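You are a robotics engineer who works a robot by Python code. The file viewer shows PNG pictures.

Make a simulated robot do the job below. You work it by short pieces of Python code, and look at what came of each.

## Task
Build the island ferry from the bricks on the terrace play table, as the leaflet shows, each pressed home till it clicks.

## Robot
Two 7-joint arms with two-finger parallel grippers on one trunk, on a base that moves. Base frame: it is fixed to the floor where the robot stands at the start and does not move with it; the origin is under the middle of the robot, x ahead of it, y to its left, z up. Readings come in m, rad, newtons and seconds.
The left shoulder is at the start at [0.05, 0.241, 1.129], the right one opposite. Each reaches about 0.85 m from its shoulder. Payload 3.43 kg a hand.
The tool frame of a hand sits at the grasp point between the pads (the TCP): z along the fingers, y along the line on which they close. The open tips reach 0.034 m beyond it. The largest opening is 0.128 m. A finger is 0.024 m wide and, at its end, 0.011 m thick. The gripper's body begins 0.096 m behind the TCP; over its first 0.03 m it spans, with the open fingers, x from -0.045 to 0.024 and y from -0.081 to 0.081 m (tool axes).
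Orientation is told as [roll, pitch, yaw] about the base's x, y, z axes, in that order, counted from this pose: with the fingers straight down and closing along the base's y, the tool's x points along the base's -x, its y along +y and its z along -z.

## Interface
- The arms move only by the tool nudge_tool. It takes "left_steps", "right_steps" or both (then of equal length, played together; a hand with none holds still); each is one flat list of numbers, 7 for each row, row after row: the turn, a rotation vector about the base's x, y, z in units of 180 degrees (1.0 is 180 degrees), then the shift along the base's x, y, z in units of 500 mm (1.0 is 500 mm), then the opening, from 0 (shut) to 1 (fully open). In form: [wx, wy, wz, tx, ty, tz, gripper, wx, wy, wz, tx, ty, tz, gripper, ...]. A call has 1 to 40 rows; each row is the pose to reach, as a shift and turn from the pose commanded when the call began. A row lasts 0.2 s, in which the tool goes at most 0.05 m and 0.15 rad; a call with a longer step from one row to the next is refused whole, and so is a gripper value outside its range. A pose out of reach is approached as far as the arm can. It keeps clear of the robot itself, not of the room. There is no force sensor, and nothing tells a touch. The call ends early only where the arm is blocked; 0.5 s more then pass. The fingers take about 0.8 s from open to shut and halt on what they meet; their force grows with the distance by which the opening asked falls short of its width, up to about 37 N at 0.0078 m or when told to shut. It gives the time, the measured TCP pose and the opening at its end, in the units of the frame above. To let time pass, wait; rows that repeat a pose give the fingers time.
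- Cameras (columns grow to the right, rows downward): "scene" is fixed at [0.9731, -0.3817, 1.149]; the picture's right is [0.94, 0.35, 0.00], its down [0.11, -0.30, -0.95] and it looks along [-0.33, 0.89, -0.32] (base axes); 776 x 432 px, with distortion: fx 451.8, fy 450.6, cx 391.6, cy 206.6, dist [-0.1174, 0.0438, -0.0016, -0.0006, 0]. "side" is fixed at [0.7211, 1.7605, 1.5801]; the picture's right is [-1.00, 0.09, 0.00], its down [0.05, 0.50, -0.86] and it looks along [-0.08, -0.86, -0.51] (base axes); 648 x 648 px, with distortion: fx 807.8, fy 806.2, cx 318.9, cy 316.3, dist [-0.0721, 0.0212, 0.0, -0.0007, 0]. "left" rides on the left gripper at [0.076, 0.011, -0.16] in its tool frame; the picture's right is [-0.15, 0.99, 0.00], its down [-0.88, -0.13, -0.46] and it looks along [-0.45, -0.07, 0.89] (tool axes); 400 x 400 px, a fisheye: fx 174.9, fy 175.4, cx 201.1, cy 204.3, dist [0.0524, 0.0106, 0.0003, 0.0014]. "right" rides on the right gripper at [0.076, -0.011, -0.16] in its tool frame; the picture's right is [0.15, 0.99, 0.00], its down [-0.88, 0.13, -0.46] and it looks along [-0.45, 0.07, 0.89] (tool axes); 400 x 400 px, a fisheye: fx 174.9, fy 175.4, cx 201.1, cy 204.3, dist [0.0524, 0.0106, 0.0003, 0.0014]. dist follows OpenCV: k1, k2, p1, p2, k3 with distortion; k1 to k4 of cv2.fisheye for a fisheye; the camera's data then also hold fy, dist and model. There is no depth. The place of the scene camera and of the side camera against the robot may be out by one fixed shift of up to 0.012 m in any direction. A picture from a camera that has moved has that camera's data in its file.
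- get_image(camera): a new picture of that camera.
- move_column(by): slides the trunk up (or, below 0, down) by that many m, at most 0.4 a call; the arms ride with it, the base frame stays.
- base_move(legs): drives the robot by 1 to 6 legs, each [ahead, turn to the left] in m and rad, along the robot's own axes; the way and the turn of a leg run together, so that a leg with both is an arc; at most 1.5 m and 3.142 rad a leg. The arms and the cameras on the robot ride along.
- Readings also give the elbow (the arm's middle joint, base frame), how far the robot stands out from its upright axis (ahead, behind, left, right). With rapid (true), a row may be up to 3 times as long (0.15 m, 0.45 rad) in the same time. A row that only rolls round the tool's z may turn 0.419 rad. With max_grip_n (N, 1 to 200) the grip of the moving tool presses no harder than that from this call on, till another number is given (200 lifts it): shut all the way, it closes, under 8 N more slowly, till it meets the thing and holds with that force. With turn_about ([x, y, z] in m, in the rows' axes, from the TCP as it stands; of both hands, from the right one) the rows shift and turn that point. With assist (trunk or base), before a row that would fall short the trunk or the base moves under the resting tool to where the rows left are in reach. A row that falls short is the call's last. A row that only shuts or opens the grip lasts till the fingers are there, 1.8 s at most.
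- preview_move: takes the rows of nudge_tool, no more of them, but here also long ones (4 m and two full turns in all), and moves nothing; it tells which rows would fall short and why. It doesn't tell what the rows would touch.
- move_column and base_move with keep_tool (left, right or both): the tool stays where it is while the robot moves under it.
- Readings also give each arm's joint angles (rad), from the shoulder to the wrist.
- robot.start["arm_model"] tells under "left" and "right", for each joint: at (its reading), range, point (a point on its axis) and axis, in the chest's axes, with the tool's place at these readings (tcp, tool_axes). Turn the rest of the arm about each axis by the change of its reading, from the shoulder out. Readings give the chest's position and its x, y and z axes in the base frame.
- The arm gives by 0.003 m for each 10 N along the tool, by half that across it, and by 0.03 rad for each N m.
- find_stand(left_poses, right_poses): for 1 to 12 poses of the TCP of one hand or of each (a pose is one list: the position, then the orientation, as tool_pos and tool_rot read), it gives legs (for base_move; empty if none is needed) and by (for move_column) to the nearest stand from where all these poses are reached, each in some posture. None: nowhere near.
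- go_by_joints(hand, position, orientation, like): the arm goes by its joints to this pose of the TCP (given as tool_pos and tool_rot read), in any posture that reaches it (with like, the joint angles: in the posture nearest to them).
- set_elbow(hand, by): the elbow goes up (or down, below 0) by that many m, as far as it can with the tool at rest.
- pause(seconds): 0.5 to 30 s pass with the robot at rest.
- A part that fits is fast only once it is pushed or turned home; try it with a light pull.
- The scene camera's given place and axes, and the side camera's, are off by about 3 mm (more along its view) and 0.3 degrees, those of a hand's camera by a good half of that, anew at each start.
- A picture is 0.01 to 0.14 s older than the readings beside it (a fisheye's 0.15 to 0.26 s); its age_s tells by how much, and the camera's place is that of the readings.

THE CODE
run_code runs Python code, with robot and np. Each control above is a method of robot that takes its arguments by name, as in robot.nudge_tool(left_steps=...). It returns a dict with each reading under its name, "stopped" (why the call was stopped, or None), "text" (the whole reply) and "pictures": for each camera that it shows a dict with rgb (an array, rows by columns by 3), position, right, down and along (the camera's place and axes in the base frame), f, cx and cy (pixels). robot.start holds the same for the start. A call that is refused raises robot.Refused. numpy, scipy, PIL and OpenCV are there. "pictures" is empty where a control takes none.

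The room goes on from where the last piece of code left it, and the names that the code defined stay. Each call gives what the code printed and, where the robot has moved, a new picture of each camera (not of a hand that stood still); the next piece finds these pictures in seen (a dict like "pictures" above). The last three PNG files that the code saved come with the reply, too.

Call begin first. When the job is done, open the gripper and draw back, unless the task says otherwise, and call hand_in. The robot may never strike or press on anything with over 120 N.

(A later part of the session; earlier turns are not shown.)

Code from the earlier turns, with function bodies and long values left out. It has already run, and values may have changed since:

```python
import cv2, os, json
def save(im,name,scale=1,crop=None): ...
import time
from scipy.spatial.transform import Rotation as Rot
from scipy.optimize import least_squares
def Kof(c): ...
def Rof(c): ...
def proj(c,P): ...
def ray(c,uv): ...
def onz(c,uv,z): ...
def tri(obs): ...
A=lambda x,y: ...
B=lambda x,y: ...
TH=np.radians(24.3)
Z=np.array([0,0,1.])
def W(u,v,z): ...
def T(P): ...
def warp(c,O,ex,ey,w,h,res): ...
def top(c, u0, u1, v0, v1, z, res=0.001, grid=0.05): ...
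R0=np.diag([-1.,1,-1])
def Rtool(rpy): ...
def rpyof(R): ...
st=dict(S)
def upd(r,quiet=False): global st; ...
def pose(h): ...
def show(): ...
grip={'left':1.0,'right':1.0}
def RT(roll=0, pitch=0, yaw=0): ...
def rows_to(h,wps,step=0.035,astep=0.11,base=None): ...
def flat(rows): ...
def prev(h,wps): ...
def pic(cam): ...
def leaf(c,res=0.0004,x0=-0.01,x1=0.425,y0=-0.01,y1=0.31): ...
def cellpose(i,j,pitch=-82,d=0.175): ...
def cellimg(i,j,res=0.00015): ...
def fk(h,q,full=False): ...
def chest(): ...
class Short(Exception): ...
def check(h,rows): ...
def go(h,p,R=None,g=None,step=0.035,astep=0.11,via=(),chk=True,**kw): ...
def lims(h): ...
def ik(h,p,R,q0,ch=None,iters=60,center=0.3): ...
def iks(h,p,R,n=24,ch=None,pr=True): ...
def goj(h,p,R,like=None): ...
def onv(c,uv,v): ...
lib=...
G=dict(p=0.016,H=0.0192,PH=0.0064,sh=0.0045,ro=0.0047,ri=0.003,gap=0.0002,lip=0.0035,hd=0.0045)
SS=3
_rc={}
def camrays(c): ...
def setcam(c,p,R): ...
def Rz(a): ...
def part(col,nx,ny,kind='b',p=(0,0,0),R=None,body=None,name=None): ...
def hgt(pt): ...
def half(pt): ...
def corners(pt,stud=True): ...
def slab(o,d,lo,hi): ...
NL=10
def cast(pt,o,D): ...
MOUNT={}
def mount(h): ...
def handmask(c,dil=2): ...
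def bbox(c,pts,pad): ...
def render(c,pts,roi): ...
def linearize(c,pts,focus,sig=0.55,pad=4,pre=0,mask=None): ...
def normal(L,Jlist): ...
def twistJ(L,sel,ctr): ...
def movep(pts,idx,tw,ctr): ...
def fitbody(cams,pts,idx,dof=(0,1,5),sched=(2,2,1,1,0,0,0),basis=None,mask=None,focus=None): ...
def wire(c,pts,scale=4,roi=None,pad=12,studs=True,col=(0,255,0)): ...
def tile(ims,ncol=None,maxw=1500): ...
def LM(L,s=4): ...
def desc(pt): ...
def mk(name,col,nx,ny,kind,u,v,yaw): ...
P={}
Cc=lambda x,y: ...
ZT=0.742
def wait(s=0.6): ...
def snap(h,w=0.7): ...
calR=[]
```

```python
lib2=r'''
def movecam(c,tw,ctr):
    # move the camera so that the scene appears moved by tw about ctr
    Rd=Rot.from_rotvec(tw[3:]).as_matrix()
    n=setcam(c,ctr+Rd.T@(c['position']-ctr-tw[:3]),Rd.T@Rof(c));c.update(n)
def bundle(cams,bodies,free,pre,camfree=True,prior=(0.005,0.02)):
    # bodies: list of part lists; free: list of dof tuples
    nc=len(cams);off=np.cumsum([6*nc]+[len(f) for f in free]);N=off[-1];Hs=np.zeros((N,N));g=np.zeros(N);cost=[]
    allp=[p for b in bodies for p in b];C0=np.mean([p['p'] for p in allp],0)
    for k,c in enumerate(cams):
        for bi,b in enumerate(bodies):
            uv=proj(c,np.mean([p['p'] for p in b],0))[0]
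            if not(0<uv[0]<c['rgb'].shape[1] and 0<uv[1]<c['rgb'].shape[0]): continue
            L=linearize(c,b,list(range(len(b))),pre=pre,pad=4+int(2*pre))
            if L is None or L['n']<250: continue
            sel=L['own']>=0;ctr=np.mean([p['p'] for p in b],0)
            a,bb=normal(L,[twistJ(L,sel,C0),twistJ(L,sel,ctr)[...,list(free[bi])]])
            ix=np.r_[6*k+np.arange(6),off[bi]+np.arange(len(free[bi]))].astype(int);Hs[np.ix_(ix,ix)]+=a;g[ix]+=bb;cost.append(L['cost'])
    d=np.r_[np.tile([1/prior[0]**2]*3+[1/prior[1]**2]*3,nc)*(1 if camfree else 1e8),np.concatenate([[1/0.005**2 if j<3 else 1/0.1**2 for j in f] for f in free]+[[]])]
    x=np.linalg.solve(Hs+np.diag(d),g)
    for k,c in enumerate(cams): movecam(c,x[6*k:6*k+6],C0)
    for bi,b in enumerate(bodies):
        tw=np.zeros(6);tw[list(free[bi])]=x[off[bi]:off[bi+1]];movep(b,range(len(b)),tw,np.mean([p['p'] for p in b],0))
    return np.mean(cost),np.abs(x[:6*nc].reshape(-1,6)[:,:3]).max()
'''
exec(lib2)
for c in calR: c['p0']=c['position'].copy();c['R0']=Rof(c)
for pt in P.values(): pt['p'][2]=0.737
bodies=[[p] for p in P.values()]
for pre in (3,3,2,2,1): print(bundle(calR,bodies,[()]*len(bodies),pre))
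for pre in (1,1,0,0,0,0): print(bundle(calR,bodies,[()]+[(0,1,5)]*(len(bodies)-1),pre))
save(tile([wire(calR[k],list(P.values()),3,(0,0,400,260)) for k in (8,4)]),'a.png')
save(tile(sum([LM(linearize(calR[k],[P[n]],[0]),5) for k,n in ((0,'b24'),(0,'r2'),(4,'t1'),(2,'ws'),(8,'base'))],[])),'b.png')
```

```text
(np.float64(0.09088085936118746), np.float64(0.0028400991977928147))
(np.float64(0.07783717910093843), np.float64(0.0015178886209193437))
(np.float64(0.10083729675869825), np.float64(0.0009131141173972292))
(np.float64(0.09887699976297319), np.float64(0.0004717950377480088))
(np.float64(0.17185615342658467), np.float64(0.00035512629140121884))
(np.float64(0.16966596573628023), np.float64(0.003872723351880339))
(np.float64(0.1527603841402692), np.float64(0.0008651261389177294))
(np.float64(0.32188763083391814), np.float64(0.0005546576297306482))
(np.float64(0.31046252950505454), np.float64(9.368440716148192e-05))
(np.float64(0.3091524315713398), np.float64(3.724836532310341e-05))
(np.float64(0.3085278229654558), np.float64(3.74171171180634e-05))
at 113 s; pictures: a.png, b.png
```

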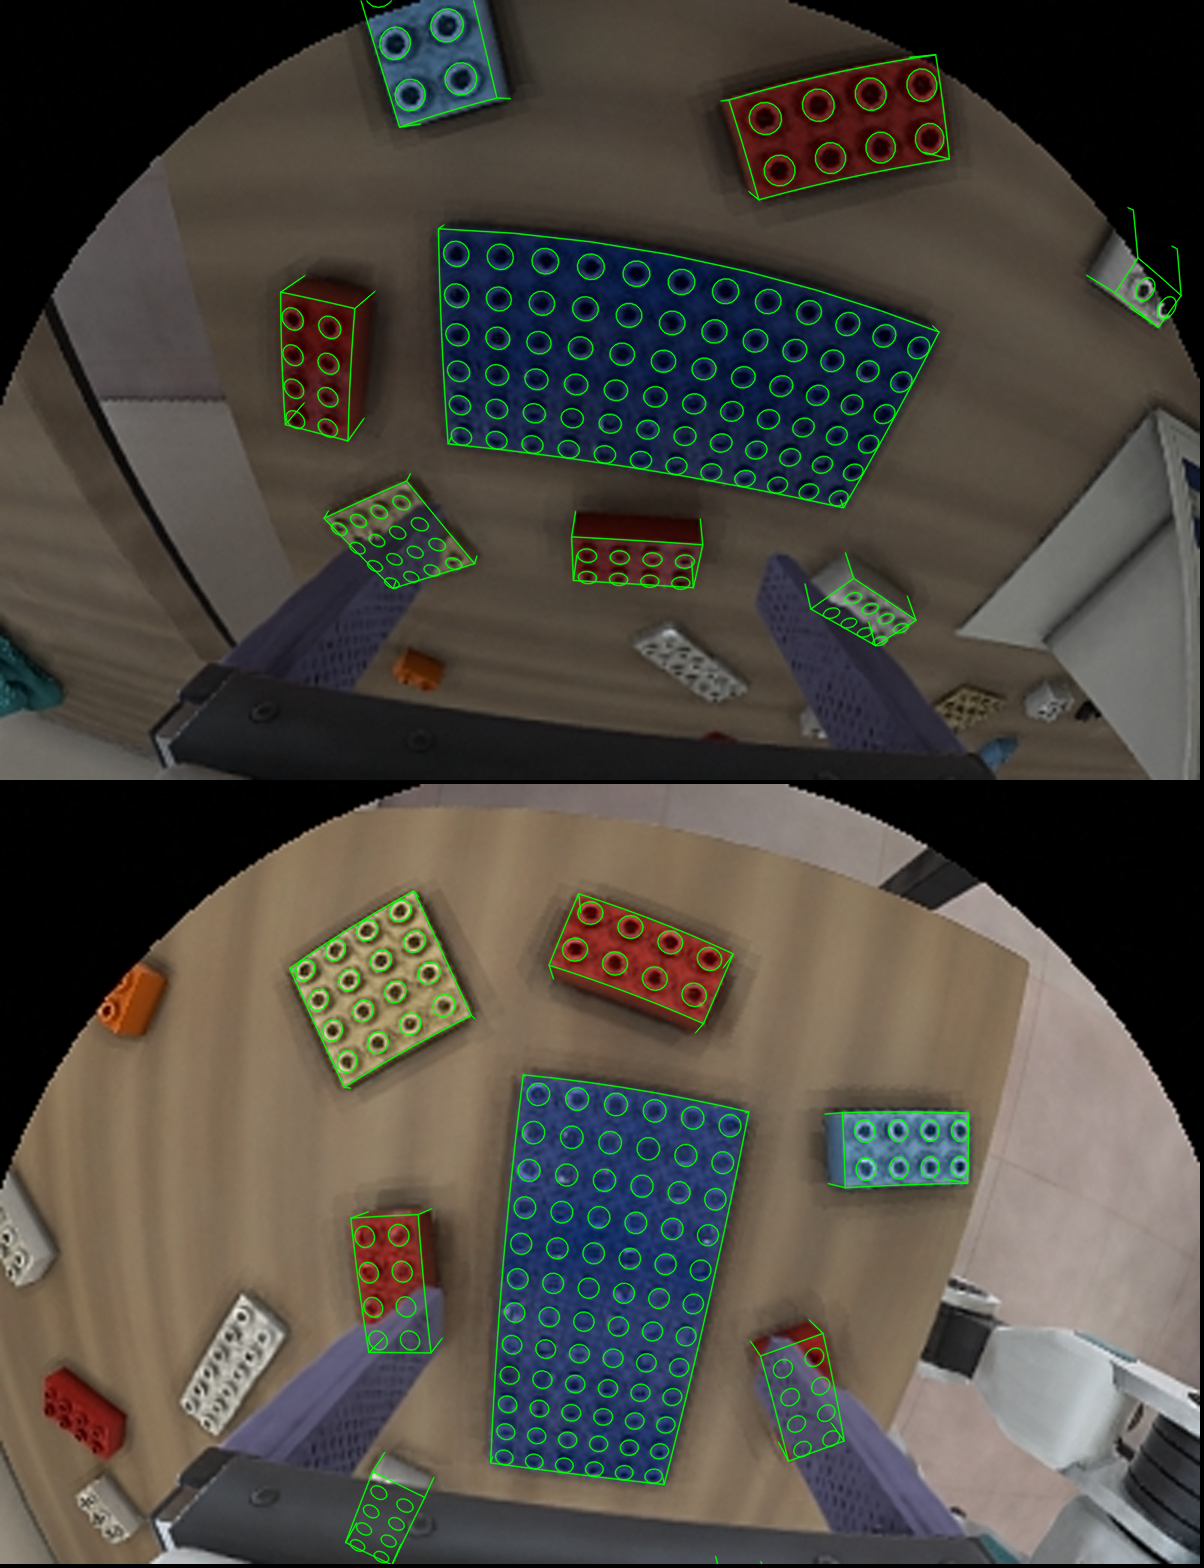

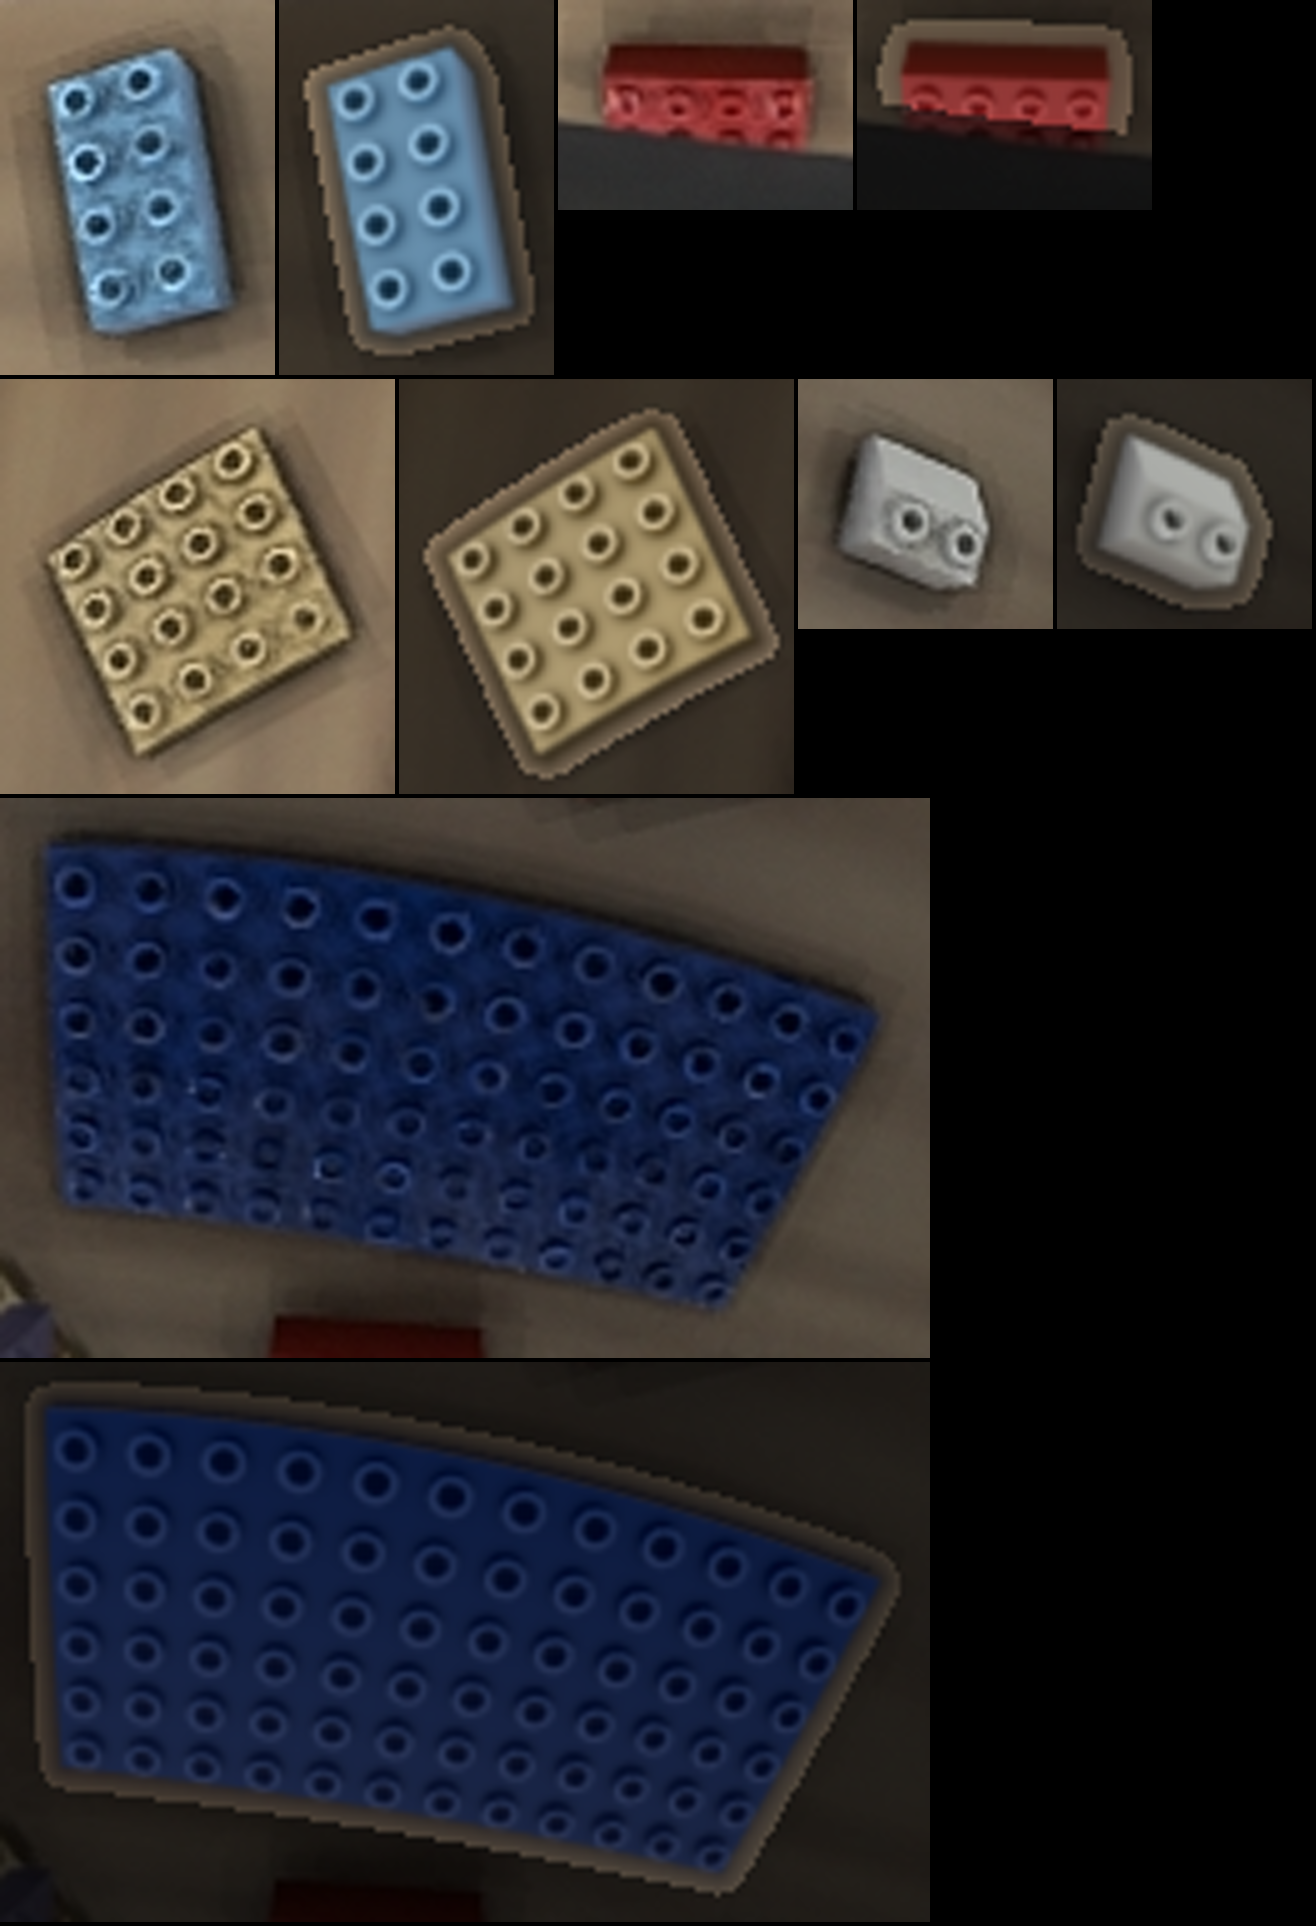

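```python
def total(names=None,**kw):
    s=0;n=0
    for c in calR:
        for k,pt in P.items():
            if names and k not in names: continue
            uv=proj(c,pt['p'])[0]
            if not(0<uv[0]<400 and 0<uv[1]<230): continue
            L=linearize(c,[pt],[0],**kw)
            if L is not None and L['n']>250: s+=L['cost'];n+=1
    return s/n
G['BH']=G['PH']
def scan(key,vals,names=None):
    res=[]
    for v in vals: G[key]=v;res.append(total(names))
    a=np.polyfit(vals,res,2);best=np.clip(-a[1]/2/a[0],min(vals),max(vals)) if a[0]>0 else vals[np.argmin(res)];G[key]=float(best);print(key,np.round(res,4),round(best*1000,2))
br=['r1','r2','r3','b24','w1','t1','ws','w2']
print([round(total(br,sig=s),4) for s in (0.3,0.4,0.55)])
scan('ro',[0.0043,0.0047,0.0051],br);scan('ri',[0.0025,0.003,0.0035],br);scan('sh',[0.0035,0.0045,0.0055],br);scan('gap',[-0.0004,0.0002,0.0008],br)
scan('H',[0.0185,0.0192,0.0199],br);scan('PH',[0.0054,0.0064,0.0074],['t1']);scan('BH',[0.0054,0.0064,0.0074],['base']);scan('lip',[0.002,0.0035,0.005],['ws'])
def handeye(cams,h,scale=True):
    p0,Rm=mount(h)
    def f(x,pr=False):
        s=1+x[12]*scale;Rw=Rot.from_rotvec(x[9:12]).as_matrix();out=[];C0=W(0.7,0.02,0.737)
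        for c in cams:
            Rc=Rw@Rof(c);pc=C0+Rw@(c['position']-C0)*s+x[6:9]
            Rt=Rc@(Rot.from_rotvec(x[3:6]).as_matrix()@Rm).T;pt=pc-Rt@(p0+x[:3])
            out.append(np.r_[(pt-c['tp'])*1000,Rot.from_matrix(Rt@c['tR'].T).as_rotvec()*250])
        if pr: print(np.round(out,1))
        return np.r_[np.ravel(out),x[:3]*150,x[3:6]*100,x[12]*1e-3]
    o=least_squares(f,np.zeros(13),x_scale=1e-3);f(o.x,True);print('mount mm',o.x[:3]*1000,'deg',np.degrees(o.x[3:6]),'world',T(o.x[6:9])*1000,np.degrees(o.x[9:12]),'scale',1+o.x[12]);return o.x
x=handeye(calR,'right')
```

```text
[0.3238, 0.3201, 0.3207]
ro [0.3253 0.3207 0.3265] 4.68
ri [0.3291 0.3207 0.3295] 2.99
sh [0.3288 0.3207 0.3394] 4.3
gap [0.3188 0.3198 0.33  ] -0.16
H [0.3287 0.3182 0.3284] 19.2
PH [0.4409 0.3612 0.3986] 6.58
BH [0.2487 0.2398 0.2448] 6.54
lip [0.4351 0.3986 0.3838] 5.0
[[-0.   0.3  0.1 -0.1  0.  -0.3]
 [ 0.2 -0.7 -0.4 -0.3  0.8 -0.1]
 [ 0.6 -0.7  0.4  0.3 -0.2  0.1]
 [-0.6  0.8 -0.3  0.4 -0.1 -0.3]
 [-0.6 -0.1  1.  -0.2 -0.2 -0. ]
 [-0.3  0.4 -1.   0.4  0.  -0.2]
 [ 0.1  0.6  0.7 -0.2 -0.3  0.2]
 [-0.3  0.1 -0.3  0.  -0.1  0.4]
 [-0.6 -0.2 -0.7  0.1 -0.2  0.2]
 [ 0.8  0.4  0.3 -0.6  0.7  0.1]
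 [-0.5 -1.  -0.6 -0.1  0.   0.1]
 [ 1.1  0.   0.7  0.  -1.   0.1]]
mount mm [-3.1875 -0.1886  2.6238] deg [-0.1182 -0.2393  0.0489] world [ 3.9047 -0.537   0.4717] [-0.0437  0.005   0.097 ] scale 1.003261077592324
at 113 s; pictures: none, as the robot has not moved
```

```python
scan('lip',[0.0045,0.0055,0.0065],['ws'])
G.update(PH=0.0064,BH=0.0064,H=0.0192,sh=0.0044,ro=0.0047,ri=0.003,gap=0.0)
NOM={h:(mount(h)[0].copy(),mount(h)[1].copy()) for h in('left','right')}
MOUNT['right']=(NOM['right'][0]+x[:3],Rot.from_rotvec(x[3:6]).as_matrix()@NOM['right'][1])
ZT=0.7375
for pt in P.values():
    pt['p']=pt['p']+x[6:9];pt['p'][2]=ZT;print(desc(pt))
def snap(h,w=0.7):
    if w: wait(w)
    c=dict(pic(h)); p,R=pose(h)
    R2=Rof(c)@NOM[h][1].T;R=Rot.from_matrix([R,R2]).mean().as_matrix();p=(p+c['position']-R@NOM[h][0])/2
    c['tp']=p;c['tR']=R;c['gap']=st[h+'_finger_gap'];c['h']=h;c['q']=st[h+'_joint angles'];c['chest']=chest()
    mp,mR=mount(h);return setcam(c,p+R@mp,R@mR)
def rel(h,d=(0,0,0),w=(0,0,0),g=None,step=0.02,hold=0,**kw):
    d=np.array(d,float);w=np.array(w,float)
    if g is not None: grip[h]=g
    n=max(1,int(np.ceil(max(np.linalg.norm(d)/step,np.linalg.norm(w)/0.08))))
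    rows=[list(w/np.pi*i/n)+list(d/0.5*i/n)+[grip[h]] for i in list(range(1,n+1))+[n]*hold]
    return upd(robot.nudge_tool(**{h+'_steps':flat(rows)},**kw))
r=upd(robot.base_move(legs=[[0.07,-np.radians(0.9)]]));show()
go('right',W(0.70,0.175,0.85),RT(0,0,90),g=0.0)
go('right',W(0.70,0.175,ZT+0.034+0.006),RT(0,0,90));wait();z0=pose('right')[0][2];print(z0-0.034,st['right_finger_gap'])
for k in range(1,9):
    r=rel('right',[0,0,-0.0015],hold=1);print(k*1.5,round((z0-pose('right')[0][2])*1000,1),round(pose('right')[0][2]-0.034,4),st['chest position'][2],r['stopped'])
    if k*1.5-(z0-pose('right')[0][2])*1000>3.5:break
rel('right',[0,0,0.04]);show()
```

```text
lip [0.3853 0.3874 0.4048] 4.86
base uvz [700.63  19.7  737.5 ] rpy [ 0.    0.   89.85]
r1 uvz [595.91  48.2  737.5 ] rpy [  0.     0.   120.34]
r2 uvz [797.18  19.37 737.5 ] rpy [ 0.    0.   96.72]
r3 uvz [ 707.5  -128.38  737.5 ] rpy [  0.     0.   -12.66]
b24 uvz [581.09 -78.28 737.5 ] rpy [ 0.    0.   16.76]
t1 uvz [ 816.95 -111.04  737.5 ] rpy [ 0.    0.   30.62]
w1 uvz [810.   158.94 737.5 ] rpy [ 0.    0.   67.25]
ws uvz [591.7  189.02 737.5 ] rpy [  0.     0.   176.62]
w2 uvz [588.18 316.89 737.5 ] rpy [ 0.    0.   90.42]
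left uvz [0.684  0.4379 1.1097] rpy deg (yaw rel table) [0.06 0.11 0.22] gap 0.1278 q [1.976, 0.916, -1.656, 1.878, 1.88, -1.721, 0.979] elbow [0.5   0.672 1.293]
right uvz [0.7839 0.0119 0.9202] rpy deg (yaw rel table) [-0.   -0.23 -0.87] gap 0.1279 q [1.662, 0.576, -1.897, 1.478, 1.672, -1.3, 0.892] elbow [ 0.5846 -0.1976  1.2341]
base [0.2601 0.1954] -0.06 chest [0.2632 0.1965 1.2154] out [0.569, 0.28, 0.538, 0.465] [-0.387, 0.014] t 114.2
0.7416999999999999 0.0
1.5 2.0 0.7397 1.2101 None
3.0 2.0 0.7397 1.2101 None
4.5 1.9 0.7398 1.2072 None
6.0 1.9 0.7398 1.2074 None
left uvz [0.6847 0.4371 1.1101] rpy deg (yaw rel table) [0.06 0.11 0.22] gap 0.1278 q [1.99, 0.911, -1.648, 1.866, 1.892, -1.737, 0.976] elbow [0.5016 0.6682 1.2899]
right uvz [0.6979 0.1739 0.8111] rpy deg (yaw rel table) [-0.06  0.06 89.6 ] gap 0.0 q [1.471, 0.199, -1.965, 1.508, 1.492, -1.152, -0.222] elbow [ 0.6183 -0.0873  1.1692]
base [0.2605 0.1953] -0.06 chest [0.2631 0.1974 1.2072] out [0.501, 0.28, 0.537, 0.351] [-0.381, 0.02] t 122.6
at 123 s; pictures: scene, right, left, side
```

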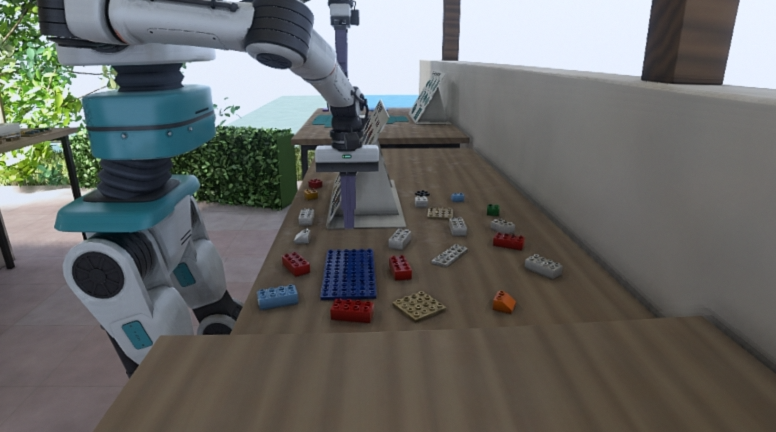

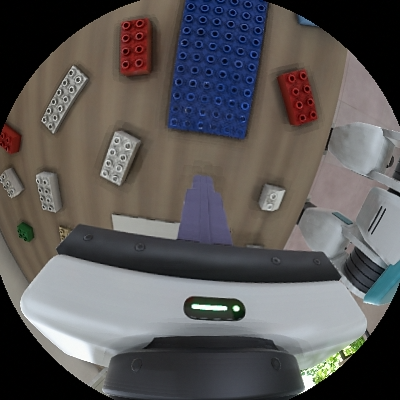

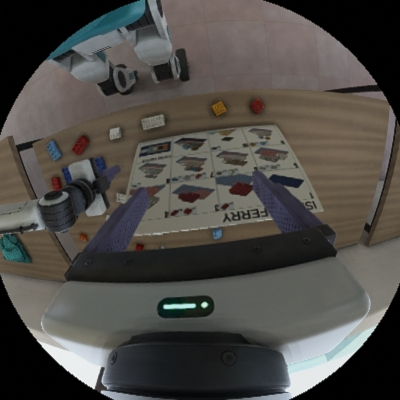

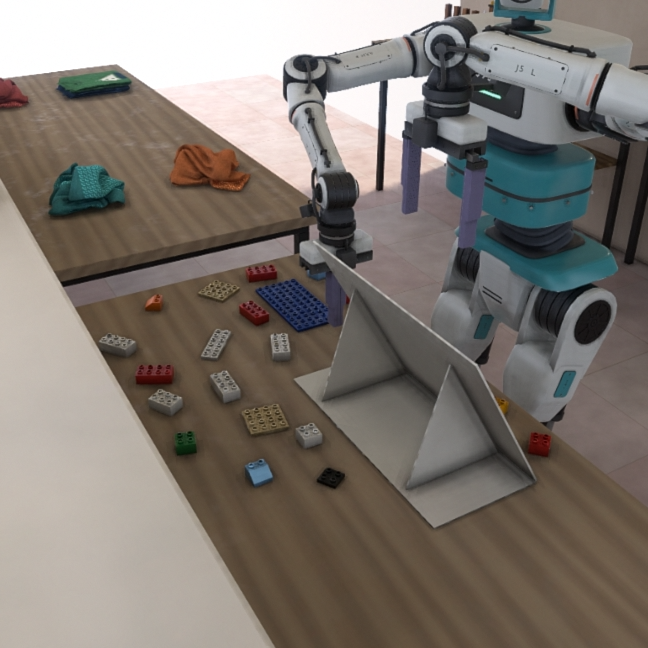

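```python
lib3=r'''
import copy
TIP=0.036
PH,HB=0.0064,0.0192
L0=PH;L1=L0+HB;L2=L1+HB;L3=L2+PH;L4=L3+HB;L5=L4+PH;L6=L5+HB
ASM=[]   # (name, Xc, Yc, z, rot)
def slot(base,Xc,Yc,z,rot): return base['p']+base['R']@np.array([(Xc-6)*0.016,(Yc-3)*0.016,z]),base['R']@Rz(rot)
def asm():
    b=dict(P['base']);b['body']='asm';out=[b]
    for n,Xc,Yc,z,rot in ASM:
        q=dict(P[n]);q['p'],q['R']=slot(b,Xc,Yc,z,rot);q['body']='asm';out.append(q)
    return out
def loose(c,excl=(),near=None,rad=0.13):
    done={a[0] for a in ASM}|{'base'}|set(excl)|{v['name'] for v in HELD.values() if v}
    return [dict(p) for n,p in P.items() if n not in done and (near is None or np.linalg.norm((p['p']-near)[:2])<rad)]
HELD={'left':None,'right':None}
def yawof(R): return np.degrees(np.arctan2(R[1,0],R[0,0])-TH)
def wrap(a,m=360): return (a+m/2)%m-m/2
def gw(w): return float(np.clip(w/0.128,0,1))
def lookpart(h,n,sched=(3,3,2,2,1,1,0,0,0),c=None,dof=(0,1,5)):
    c=c or snap(h);pts=[P[n]]+loose(c,[n],P[n]['p'],0.09)
    o=fitbody([c],pts,[0],dof=dof,sched=sched);return c,o
def graspR(n,axis,pref,tilt=0):
    a=yawof(P[n]['R'])+(0 if axis=='x' else 90)-90
    return pref+wrap(a-pref,180)
def gpose(n,axis,pref,tip,tilt=0,off=0):
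    ya=graspR(n,axis,pref);R=RT(0,tilt,ya);Rv=RT(0,0,ya)
    low=np.array([P[n]['p'][0],P[n]['p'][1],ZT+tip+0.012*abs(np.sin(np.radians(tilt)))])+Rv[:,0]*off
    return low-R[:,2]*TIP,R
def width(n,axis): return 0.016*(P[n]['nx'] if axis=='x' else P[n]['ny'])
def heldpart(h,c):
    H=HELD[h];q=dict(P[H['name']]);q['p']=c['tp']+c['tR']@H['p'];q['R']=c['tR']@H['R'];q['body']='held';return q
def setheld(h,c,q): HELD[h]=dict(name=q['name'],p=c['tR'].T@(q['p']-c['tp']),R=c['tR'].T@q['R'])
def helddesc(h):
    H=HELD[h];e=Rot.from_matrix(R0@H['R']).as_euler('zyx',degrees=True)
    return 'held %s xyz %s yaw %.2f pitch %.2f roll %.2f'%(H['name'],(H['p']*1000).round(2),*e)
def toolbasis(R,names):
    cols=[]
    for k in names:
        v=np.zeros(6);i='xyzXYZ'.index(k);v[(i//3)*3:(i//3)*3+3]=R[:,i%3];cols.append(v)
    return np.array(cols).T
def servo_to(h,c,p,R,step=0.02,**kw):
    return rel(h,p-c['tp'],Rot.from_matrix(R@c['tR'].T).as_rotvec(),step=step,**kw)
def approach(h,n,axis,pref,tip=0.007,clear=0.009,tilt=0,off=0,hi=0.05,via=()):
    p,R=gpose(n,axis,pref,tip,tilt,off);g=gw(width(n,axis)+2*clear)
    go(h,p+Z*hi,R,g=g,via=via);c,o=lookpart(h,n);print('hi',desc(P[n]),round(o['cost'],2));ims=[wire(c,[P[n]])]
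    p,R=gpose(n,axis,pref,tip,tilt,off);up=hgt(P[n])+0.0044+0.004-tip
    servo_to(h,c,p+Z*up,R);c,o=lookpart(h,n,(1,1,0,0,0));print('lo',desc(P[n]),round(o['cost'],2));ims.append(wire(c,[P[n]]))
    HELD['_a']=None;global APP;APP=(h,n,axis,pref,tip,tilt,off,c)
    return ims
def grasp(lift=0.05,force=200):
    h,n,axis,pref,tip,tilt,off,c=APP
    p,R=gpose(n,axis,pref,tip,tilt,off);servo_to(h,c,p,R,step=0.01)
    for k in range(3):
        c,o=lookpart(h,n,(0,0,0));p,R=gpose(n,axis,pref,tip,tilt,off);e=p-c['tp'];print(' at grasp err',(T(e)*1000).round(1),np.degrees(Rot.from_matrix(R@c['tR'].T).as_rotvec()).round(2))
        if np.abs(e).max()<0.0008 or k==2: break
        servo_to(h,c,p,R)
    ims=[wire(c,[P[n]])]
    rel(h,g=0.0,max_grip_n=force);c=snap(h,0.8);print(' gap',c['gap'])
    q=dict(P[n]);q['p']=q['p']-c['tR'][:,1]*((q['p']-c['tp'])@c['tR'][:,1]);setheld(h,c,q);print(' pred',helddesc(h))
    rel(h,Z*lift,step=0.015);c=snap(h);q=heldpart(h,c);pts=[q]+loose(c,[],q['p'],0.1)+asm()
    o=fitbody([c],pts,[0],basis=toolbasis(c['tR'],'xyzZ'),sched=(1,1,0,0,0));setheld(h,c,q);print(' fit ',helddesc(h),round(o['cost'],2),'gap',c['gap'])
    return ims+[wire(c,[q])]+LM(o['L'][0])
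def measure(h,c,sched=(1,0,0),hd='xyZ',adof=(0,1,2,5)):
    A=asm();q=heldpart(h,c) if HELD[h] else None;pts=A+([q] if q else [])+loose(c,[],A[0]['p'],0.14)
    ia=list(range(len(A)));o=fitbody([c],pts,ia,dof=adof,sched=sched);o2=None
    P['base']['p'],P['base']['R']=A[0]['p'].copy(),A[0]['R'].copy()
    if q and hd:
        o2=fitbody([c],pts,[len(A)],basis=toolbasis(c['tR'],hd),sched=sched);setheld(h,c,q)
    return A,q,o,o2
def placepose(h,tg,dz,pref=None):
    H=HELD[h];pt=P[H['name']];p,Rb=slot(P['base'],*tg);opts=[0] if pt['kind']=='s' else ([0,90,180,270] if pt['nx']==pt['ny'] else [0,180])
    Rc=pose(h)[1] if pref is None else RT(0,0,pref)
    R=min([Rb@Rz(a)@H['R'].T for a in opts],key=lambda R:Rot.from_matrix(R@Rc.T).magnitude())
    return p+Z*dz-R@H['p'],R
def offs(h,c,tg):
    p,R=placepose(h,tg,0);q=heldpart(h,c);ps,_=slot(P['base'],*tg);B=P['base']['R']
    return B.T@(q['p']-ps)*1000,np.degrees(B.T@Rot.from_matrix(c['tR']@R.T).as_rotvec())
def align(h,tg,dz,n=4,tol=0.3,first=(2,2,1,1,0,0),hd='xyZ'):
    for k in range(n):
        c=snap(h);A,q,o,o2=measure(h,c,first if k==0 else (1,0,0),hd);e,w=offs(h,c,tg)
        print(' off XYZ',e.round(2),'rot',w.round(2),'|',desc(P['base'])[5:],'|',helddesc(h)[5:],round(o['cost'],2))
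        if (np.abs(e[:2]).max()<tol and abs(e[2]-dz*1000)<1.0 and np.abs(w).max()<0.5) or k==n-1: break
        servo_to(h,c,*placepose(h,tg,dz),step=0.01)
    return c,[wire(c,A+[q],pad=5)]
'''
exec(lib3)
G['lip']=0.005
P['base']['R']=Rz(np.degrees(TH)-90.15)
go('right',W(0.74,0.08,0.88),RT(0,0,45))
ims=approach('right','r2','x',0);save(tile(ims),'a.png')
```

```text
hi r2 uvz [796.54  19.19 737.5 ] rpy [ 0.    0.   96.99] 0.24
lo r2 uvz [797.5   20.16 737.5 ] rpy [ 0.    0.   95.78] 0.28
at 129 s; pictures: scene, right, side, a.png
```

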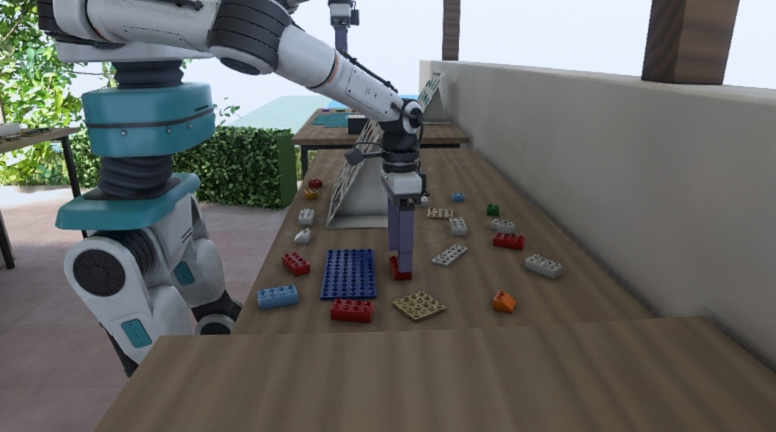

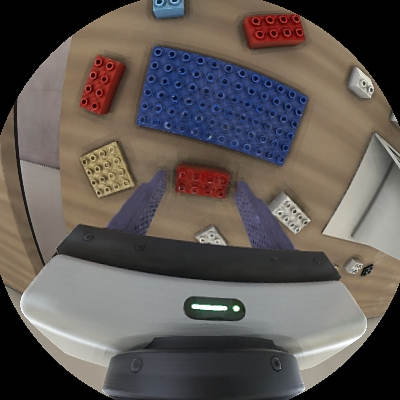

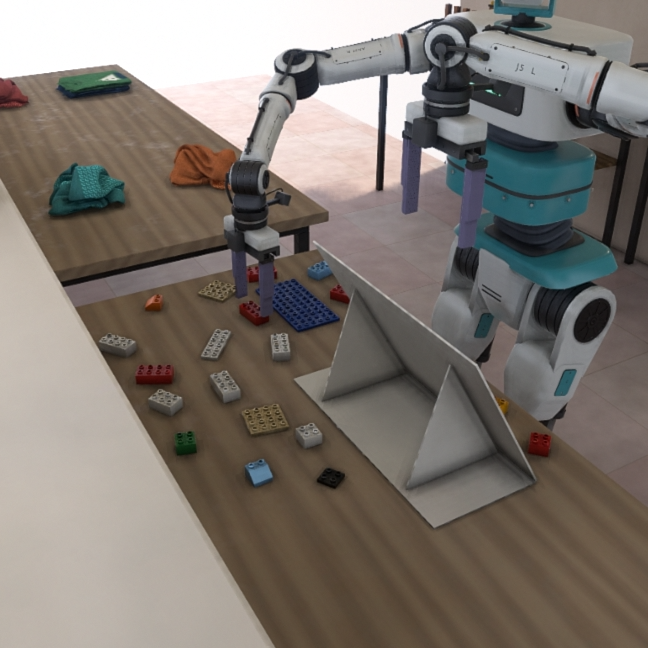

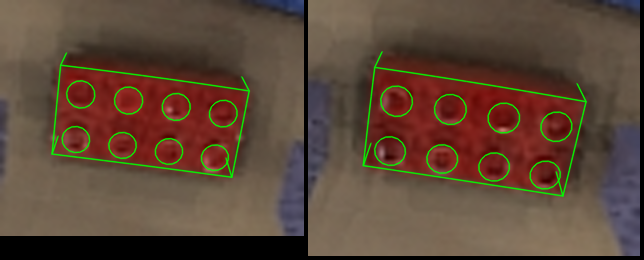

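```python
ims=grasp();save(tile(ims),'a.png',1.5)
```

```text
at grasp err [-0.2 -0.8 -0.5] [ 0.3  -0.16  1.09]
 gap 0.0626
 pred held r2 xyz [ 0.05  0.   43.44] yaw 91.07 pitch -0.29 roll 0.18
 fit  held r2 xyz [-0.43 -0.2  44.81] yaw 90.98 pitch -0.29 roll 0.18 0.25 gap 0.0626
at 134 s; pictures: scene, right, side, a.png
```

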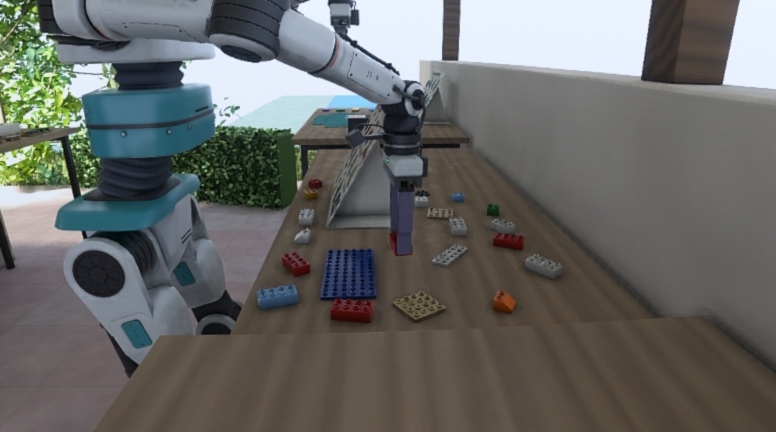

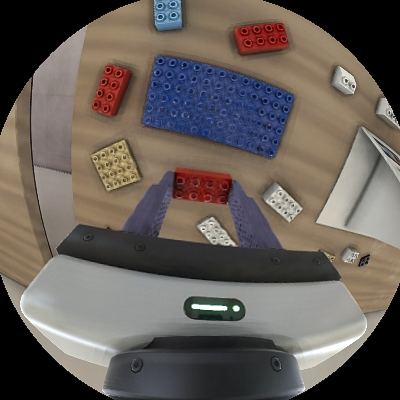

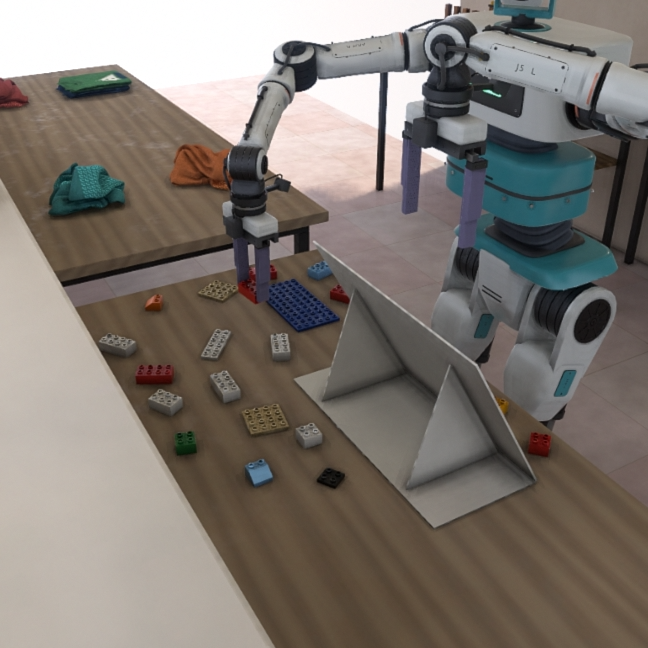

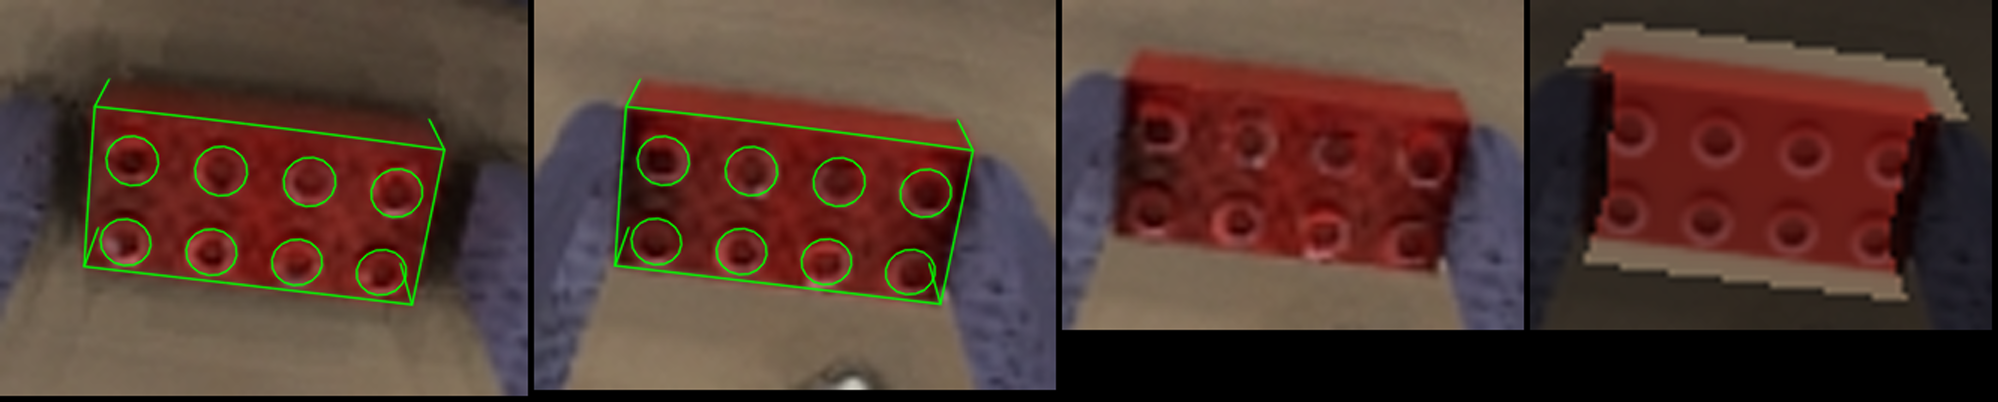

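```python
tg=(2,3,L0,90)
p,R=placepose('right',tg,0.04,90);go('right',p,R)
c,ims=align('right',tg,0.02,n=2)
c,ims2=align('right',tg,0.007,n=5,first=(1,0,0));save(tile(ims+ims2),'a.png',1.3)
```

```text
off XYZ [-0.97 -0.04 40.84] rot [-0.01 -0.11 -0.21] | uvz [700.94  20.48 736.71] rpy [  0.     0.   -90.07] | r2 xyz [-0.52 -0.23 44.81] yaw 90.96 pitch -0.29 roll 0.18 0.26
 off XYZ [ 0.43 -0.11 19.86] rot [-0.06 -0.03  0.07] | uvz [701.05  19.58 738.35] rpy [  0.     0.   -90.04] | r2 xyz [-0.45 -0.18 44.81] yaw 90.83 pitch -0.29 roll 0.18 0.3
 off XYZ [ 0.48 -0.1  19.83] rot [-0.06 -0.03  0.09] | uvz [701.05  19.6  738.39] rpy [  0.     0.   -90.09] | r2 xyz [-0.43 -0.19 44.81] yaw 90.80 pitch -0.29 roll 0.18 0.28
 off XYZ [-0.54 -0.64  6.57] rot [-0.11 -0.02  0.01] | uvz [700.94  20.52 737.4 ] rpy [  0.     0.   -90.11] | r2 xyz [-0.52 -0.19 44.81] yaw 90.74 pitch -0.29 roll 0.18 0.29
 off XYZ [-0.41  0.61  7.6 ] rot [-0.12 -0.03 -0.07] | uvz [700.4   20.02 737.57] rpy [  0.     0.   -90.05] | r2 xyz [-0.51 -0.15 44.81] yaw 90.70 pitch -0.29 roll 0.18 0.28
 off XYZ [ 0.17 -0.22  7.21] rot [ 0.35  0.28 -0.06] | uvz [700.98  19.92 737.08] rpy [  0.     0.   -90.05] | r2 xyz [-0.51 -0.15 44.81] yaw 90.69 pitch -0.29 roll 0.18 0.33
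at 145 s; pictures: scene, right, side, a.png
```

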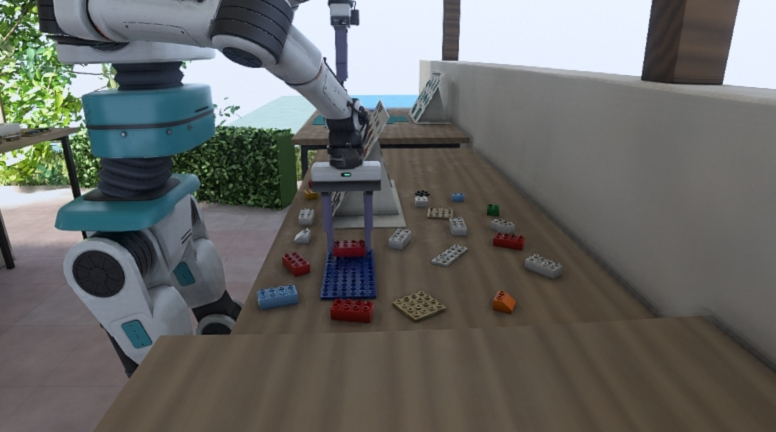

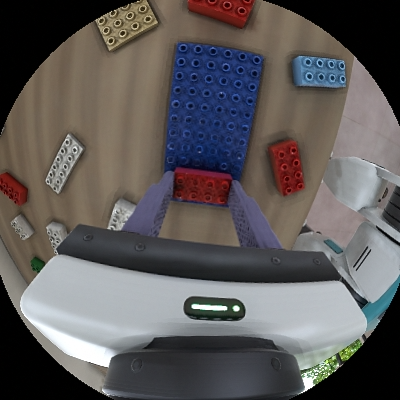

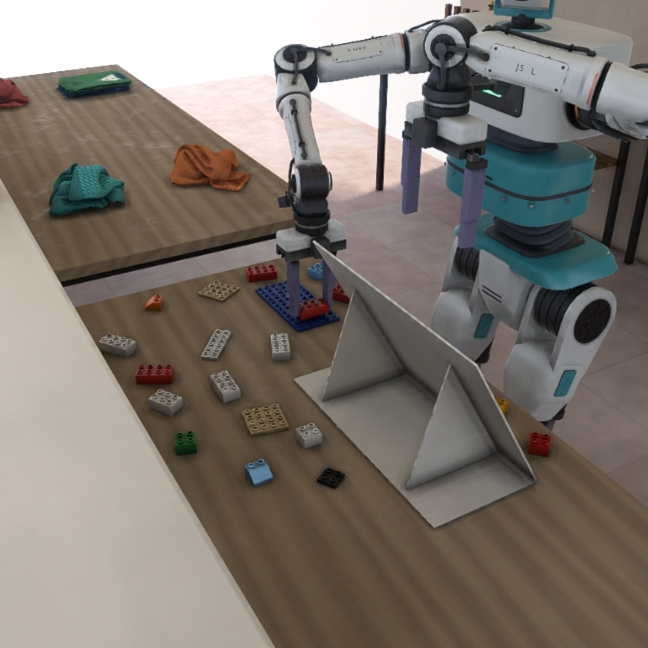

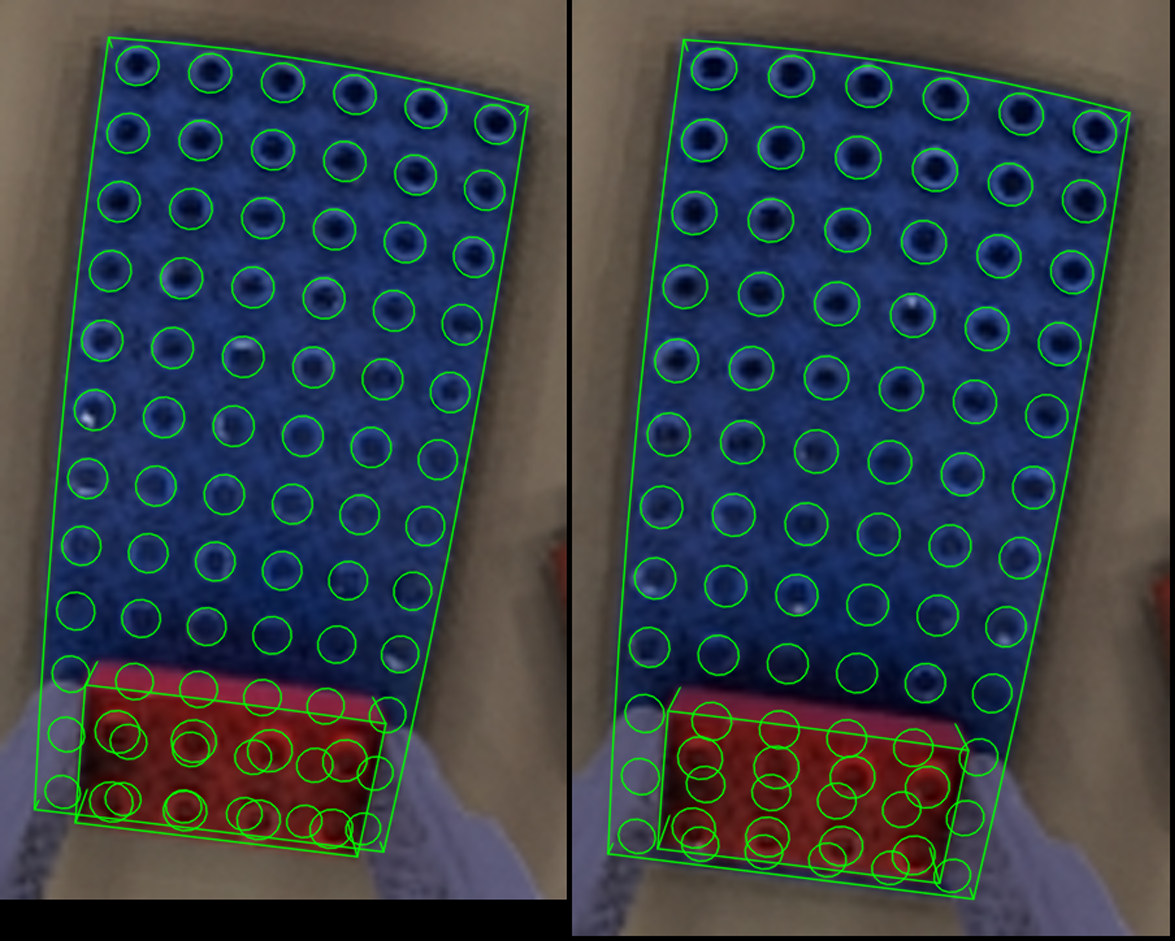

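```python
A,q,o,o2=measure('right',c,(0,)*8,'xyZ');print(helddesc('right'),o2['last'],o2['sd'])
def pressdown(h,tg,steps,hd='xyZ',cum=0,z0=None):
    if z0 is None: z0=pose(h)[0][2]
    for d in steps:
        r=rel(h,-Z*d/1000,step=0.002);cum+=d;c=snap(h,0.5);A,q,o,o2=measure(h,c,(1,0,0),hd);e,w=offs(h,c,tg)
        mv=(z0-pose(h)[0][2])*1000
        print(' cmd %.1f moved %.1f lag %.1f'%(cum,mv,cum-mv),'off',e.round(2),'rot',w.round(2),'|',desc(P['base'])[5:31],'|',helddesc(h)[5:38],st[h+'_finger_gap'])
        if r['stopped']: break
    return c,cum,z0
c,cum,z0=pressdown('right',tg,[1.5]*7)
save(tile([wire(c,asm()+[heldpart('right',c)],pad=5,studs=False),cv2.resize(pic('scene')['rgb'][220:310,300:400],None,fx=7,fy=7,interpolation=cv2.INTER_CUBIC)]),'a.png')
```

```text
held r2 xyz [-0.51 -0.14 44.81] yaw 90.69 pitch -0.29 roll 0.18 [-0.  0. -0. -0. -0.  0.] [0.0001 0.0001 0.0027]
 cmd 1.5 moved 1.2 lag 0.3 off [ 0.15 -0.11  5.22] rot [ 0.32  0.22 -0.06] | uvz [700.89  20.61 738.17] | r2 xyz [-0.64 -0.15 44.81] yaw 90 0.0626
 cmd 3.0 moved 4.5 lag -1.5 off [0.1  0.   3.84] rot [ 0.36  0.3  -0.1 ] | uvz [701.09  20.09 737.12] | r2 xyz [-0.72 -0.17 44.81] yaw 90 0.0626
 cmd 4.5 moved 4.1 lag 0.4 off [0.06 0.13 2.66] rot [ 0.27  0.26 -0.18] | uvz [701.48  18.77 737.68] | r2 xyz [-0.72 -0.19 44.81] yaw 90 0.0626
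 cmd 6.0 moved 4.2 lag 1.8 off [0.08 0.07 2.45] rot [ 0.15  0.21 -0.13] | uvz [701.45  19.2  738.2 ] | r2 xyz [-0.67 -0.14 44.81] yaw 90 0.0626
 cmd 7.5 moved 4.2 lag 3.3 off [0.08 0.03 2.45] rot [ 0.12  0.28 -0.09] | uvz [701.58  19.38 738.21] | r2 xyz [-0.68 -0.13 44.81] yaw 90 0.0626
 cmd 9.0 moved 4.2 lag 4.8 off [0.08 0.04 2.43] rot [ 0.05  0.32 -0.11] | uvz [701.54  19.58 738.01] | r2 xyz [-0.69 -0.13 44.81] yaw 90 0.0626
 cmd 10.5 moved 4.2 lag 6.3 off [0.07 0.02 2.3 ] rot [ 0.05  0.33 -0.05] | uvz [701.61  19.66 738.1 ] | r2 xyz [-0.68 -0.15 44.81] yaw 90 0.0626
at 152 s; pictures: scene, right, side, a.png
```

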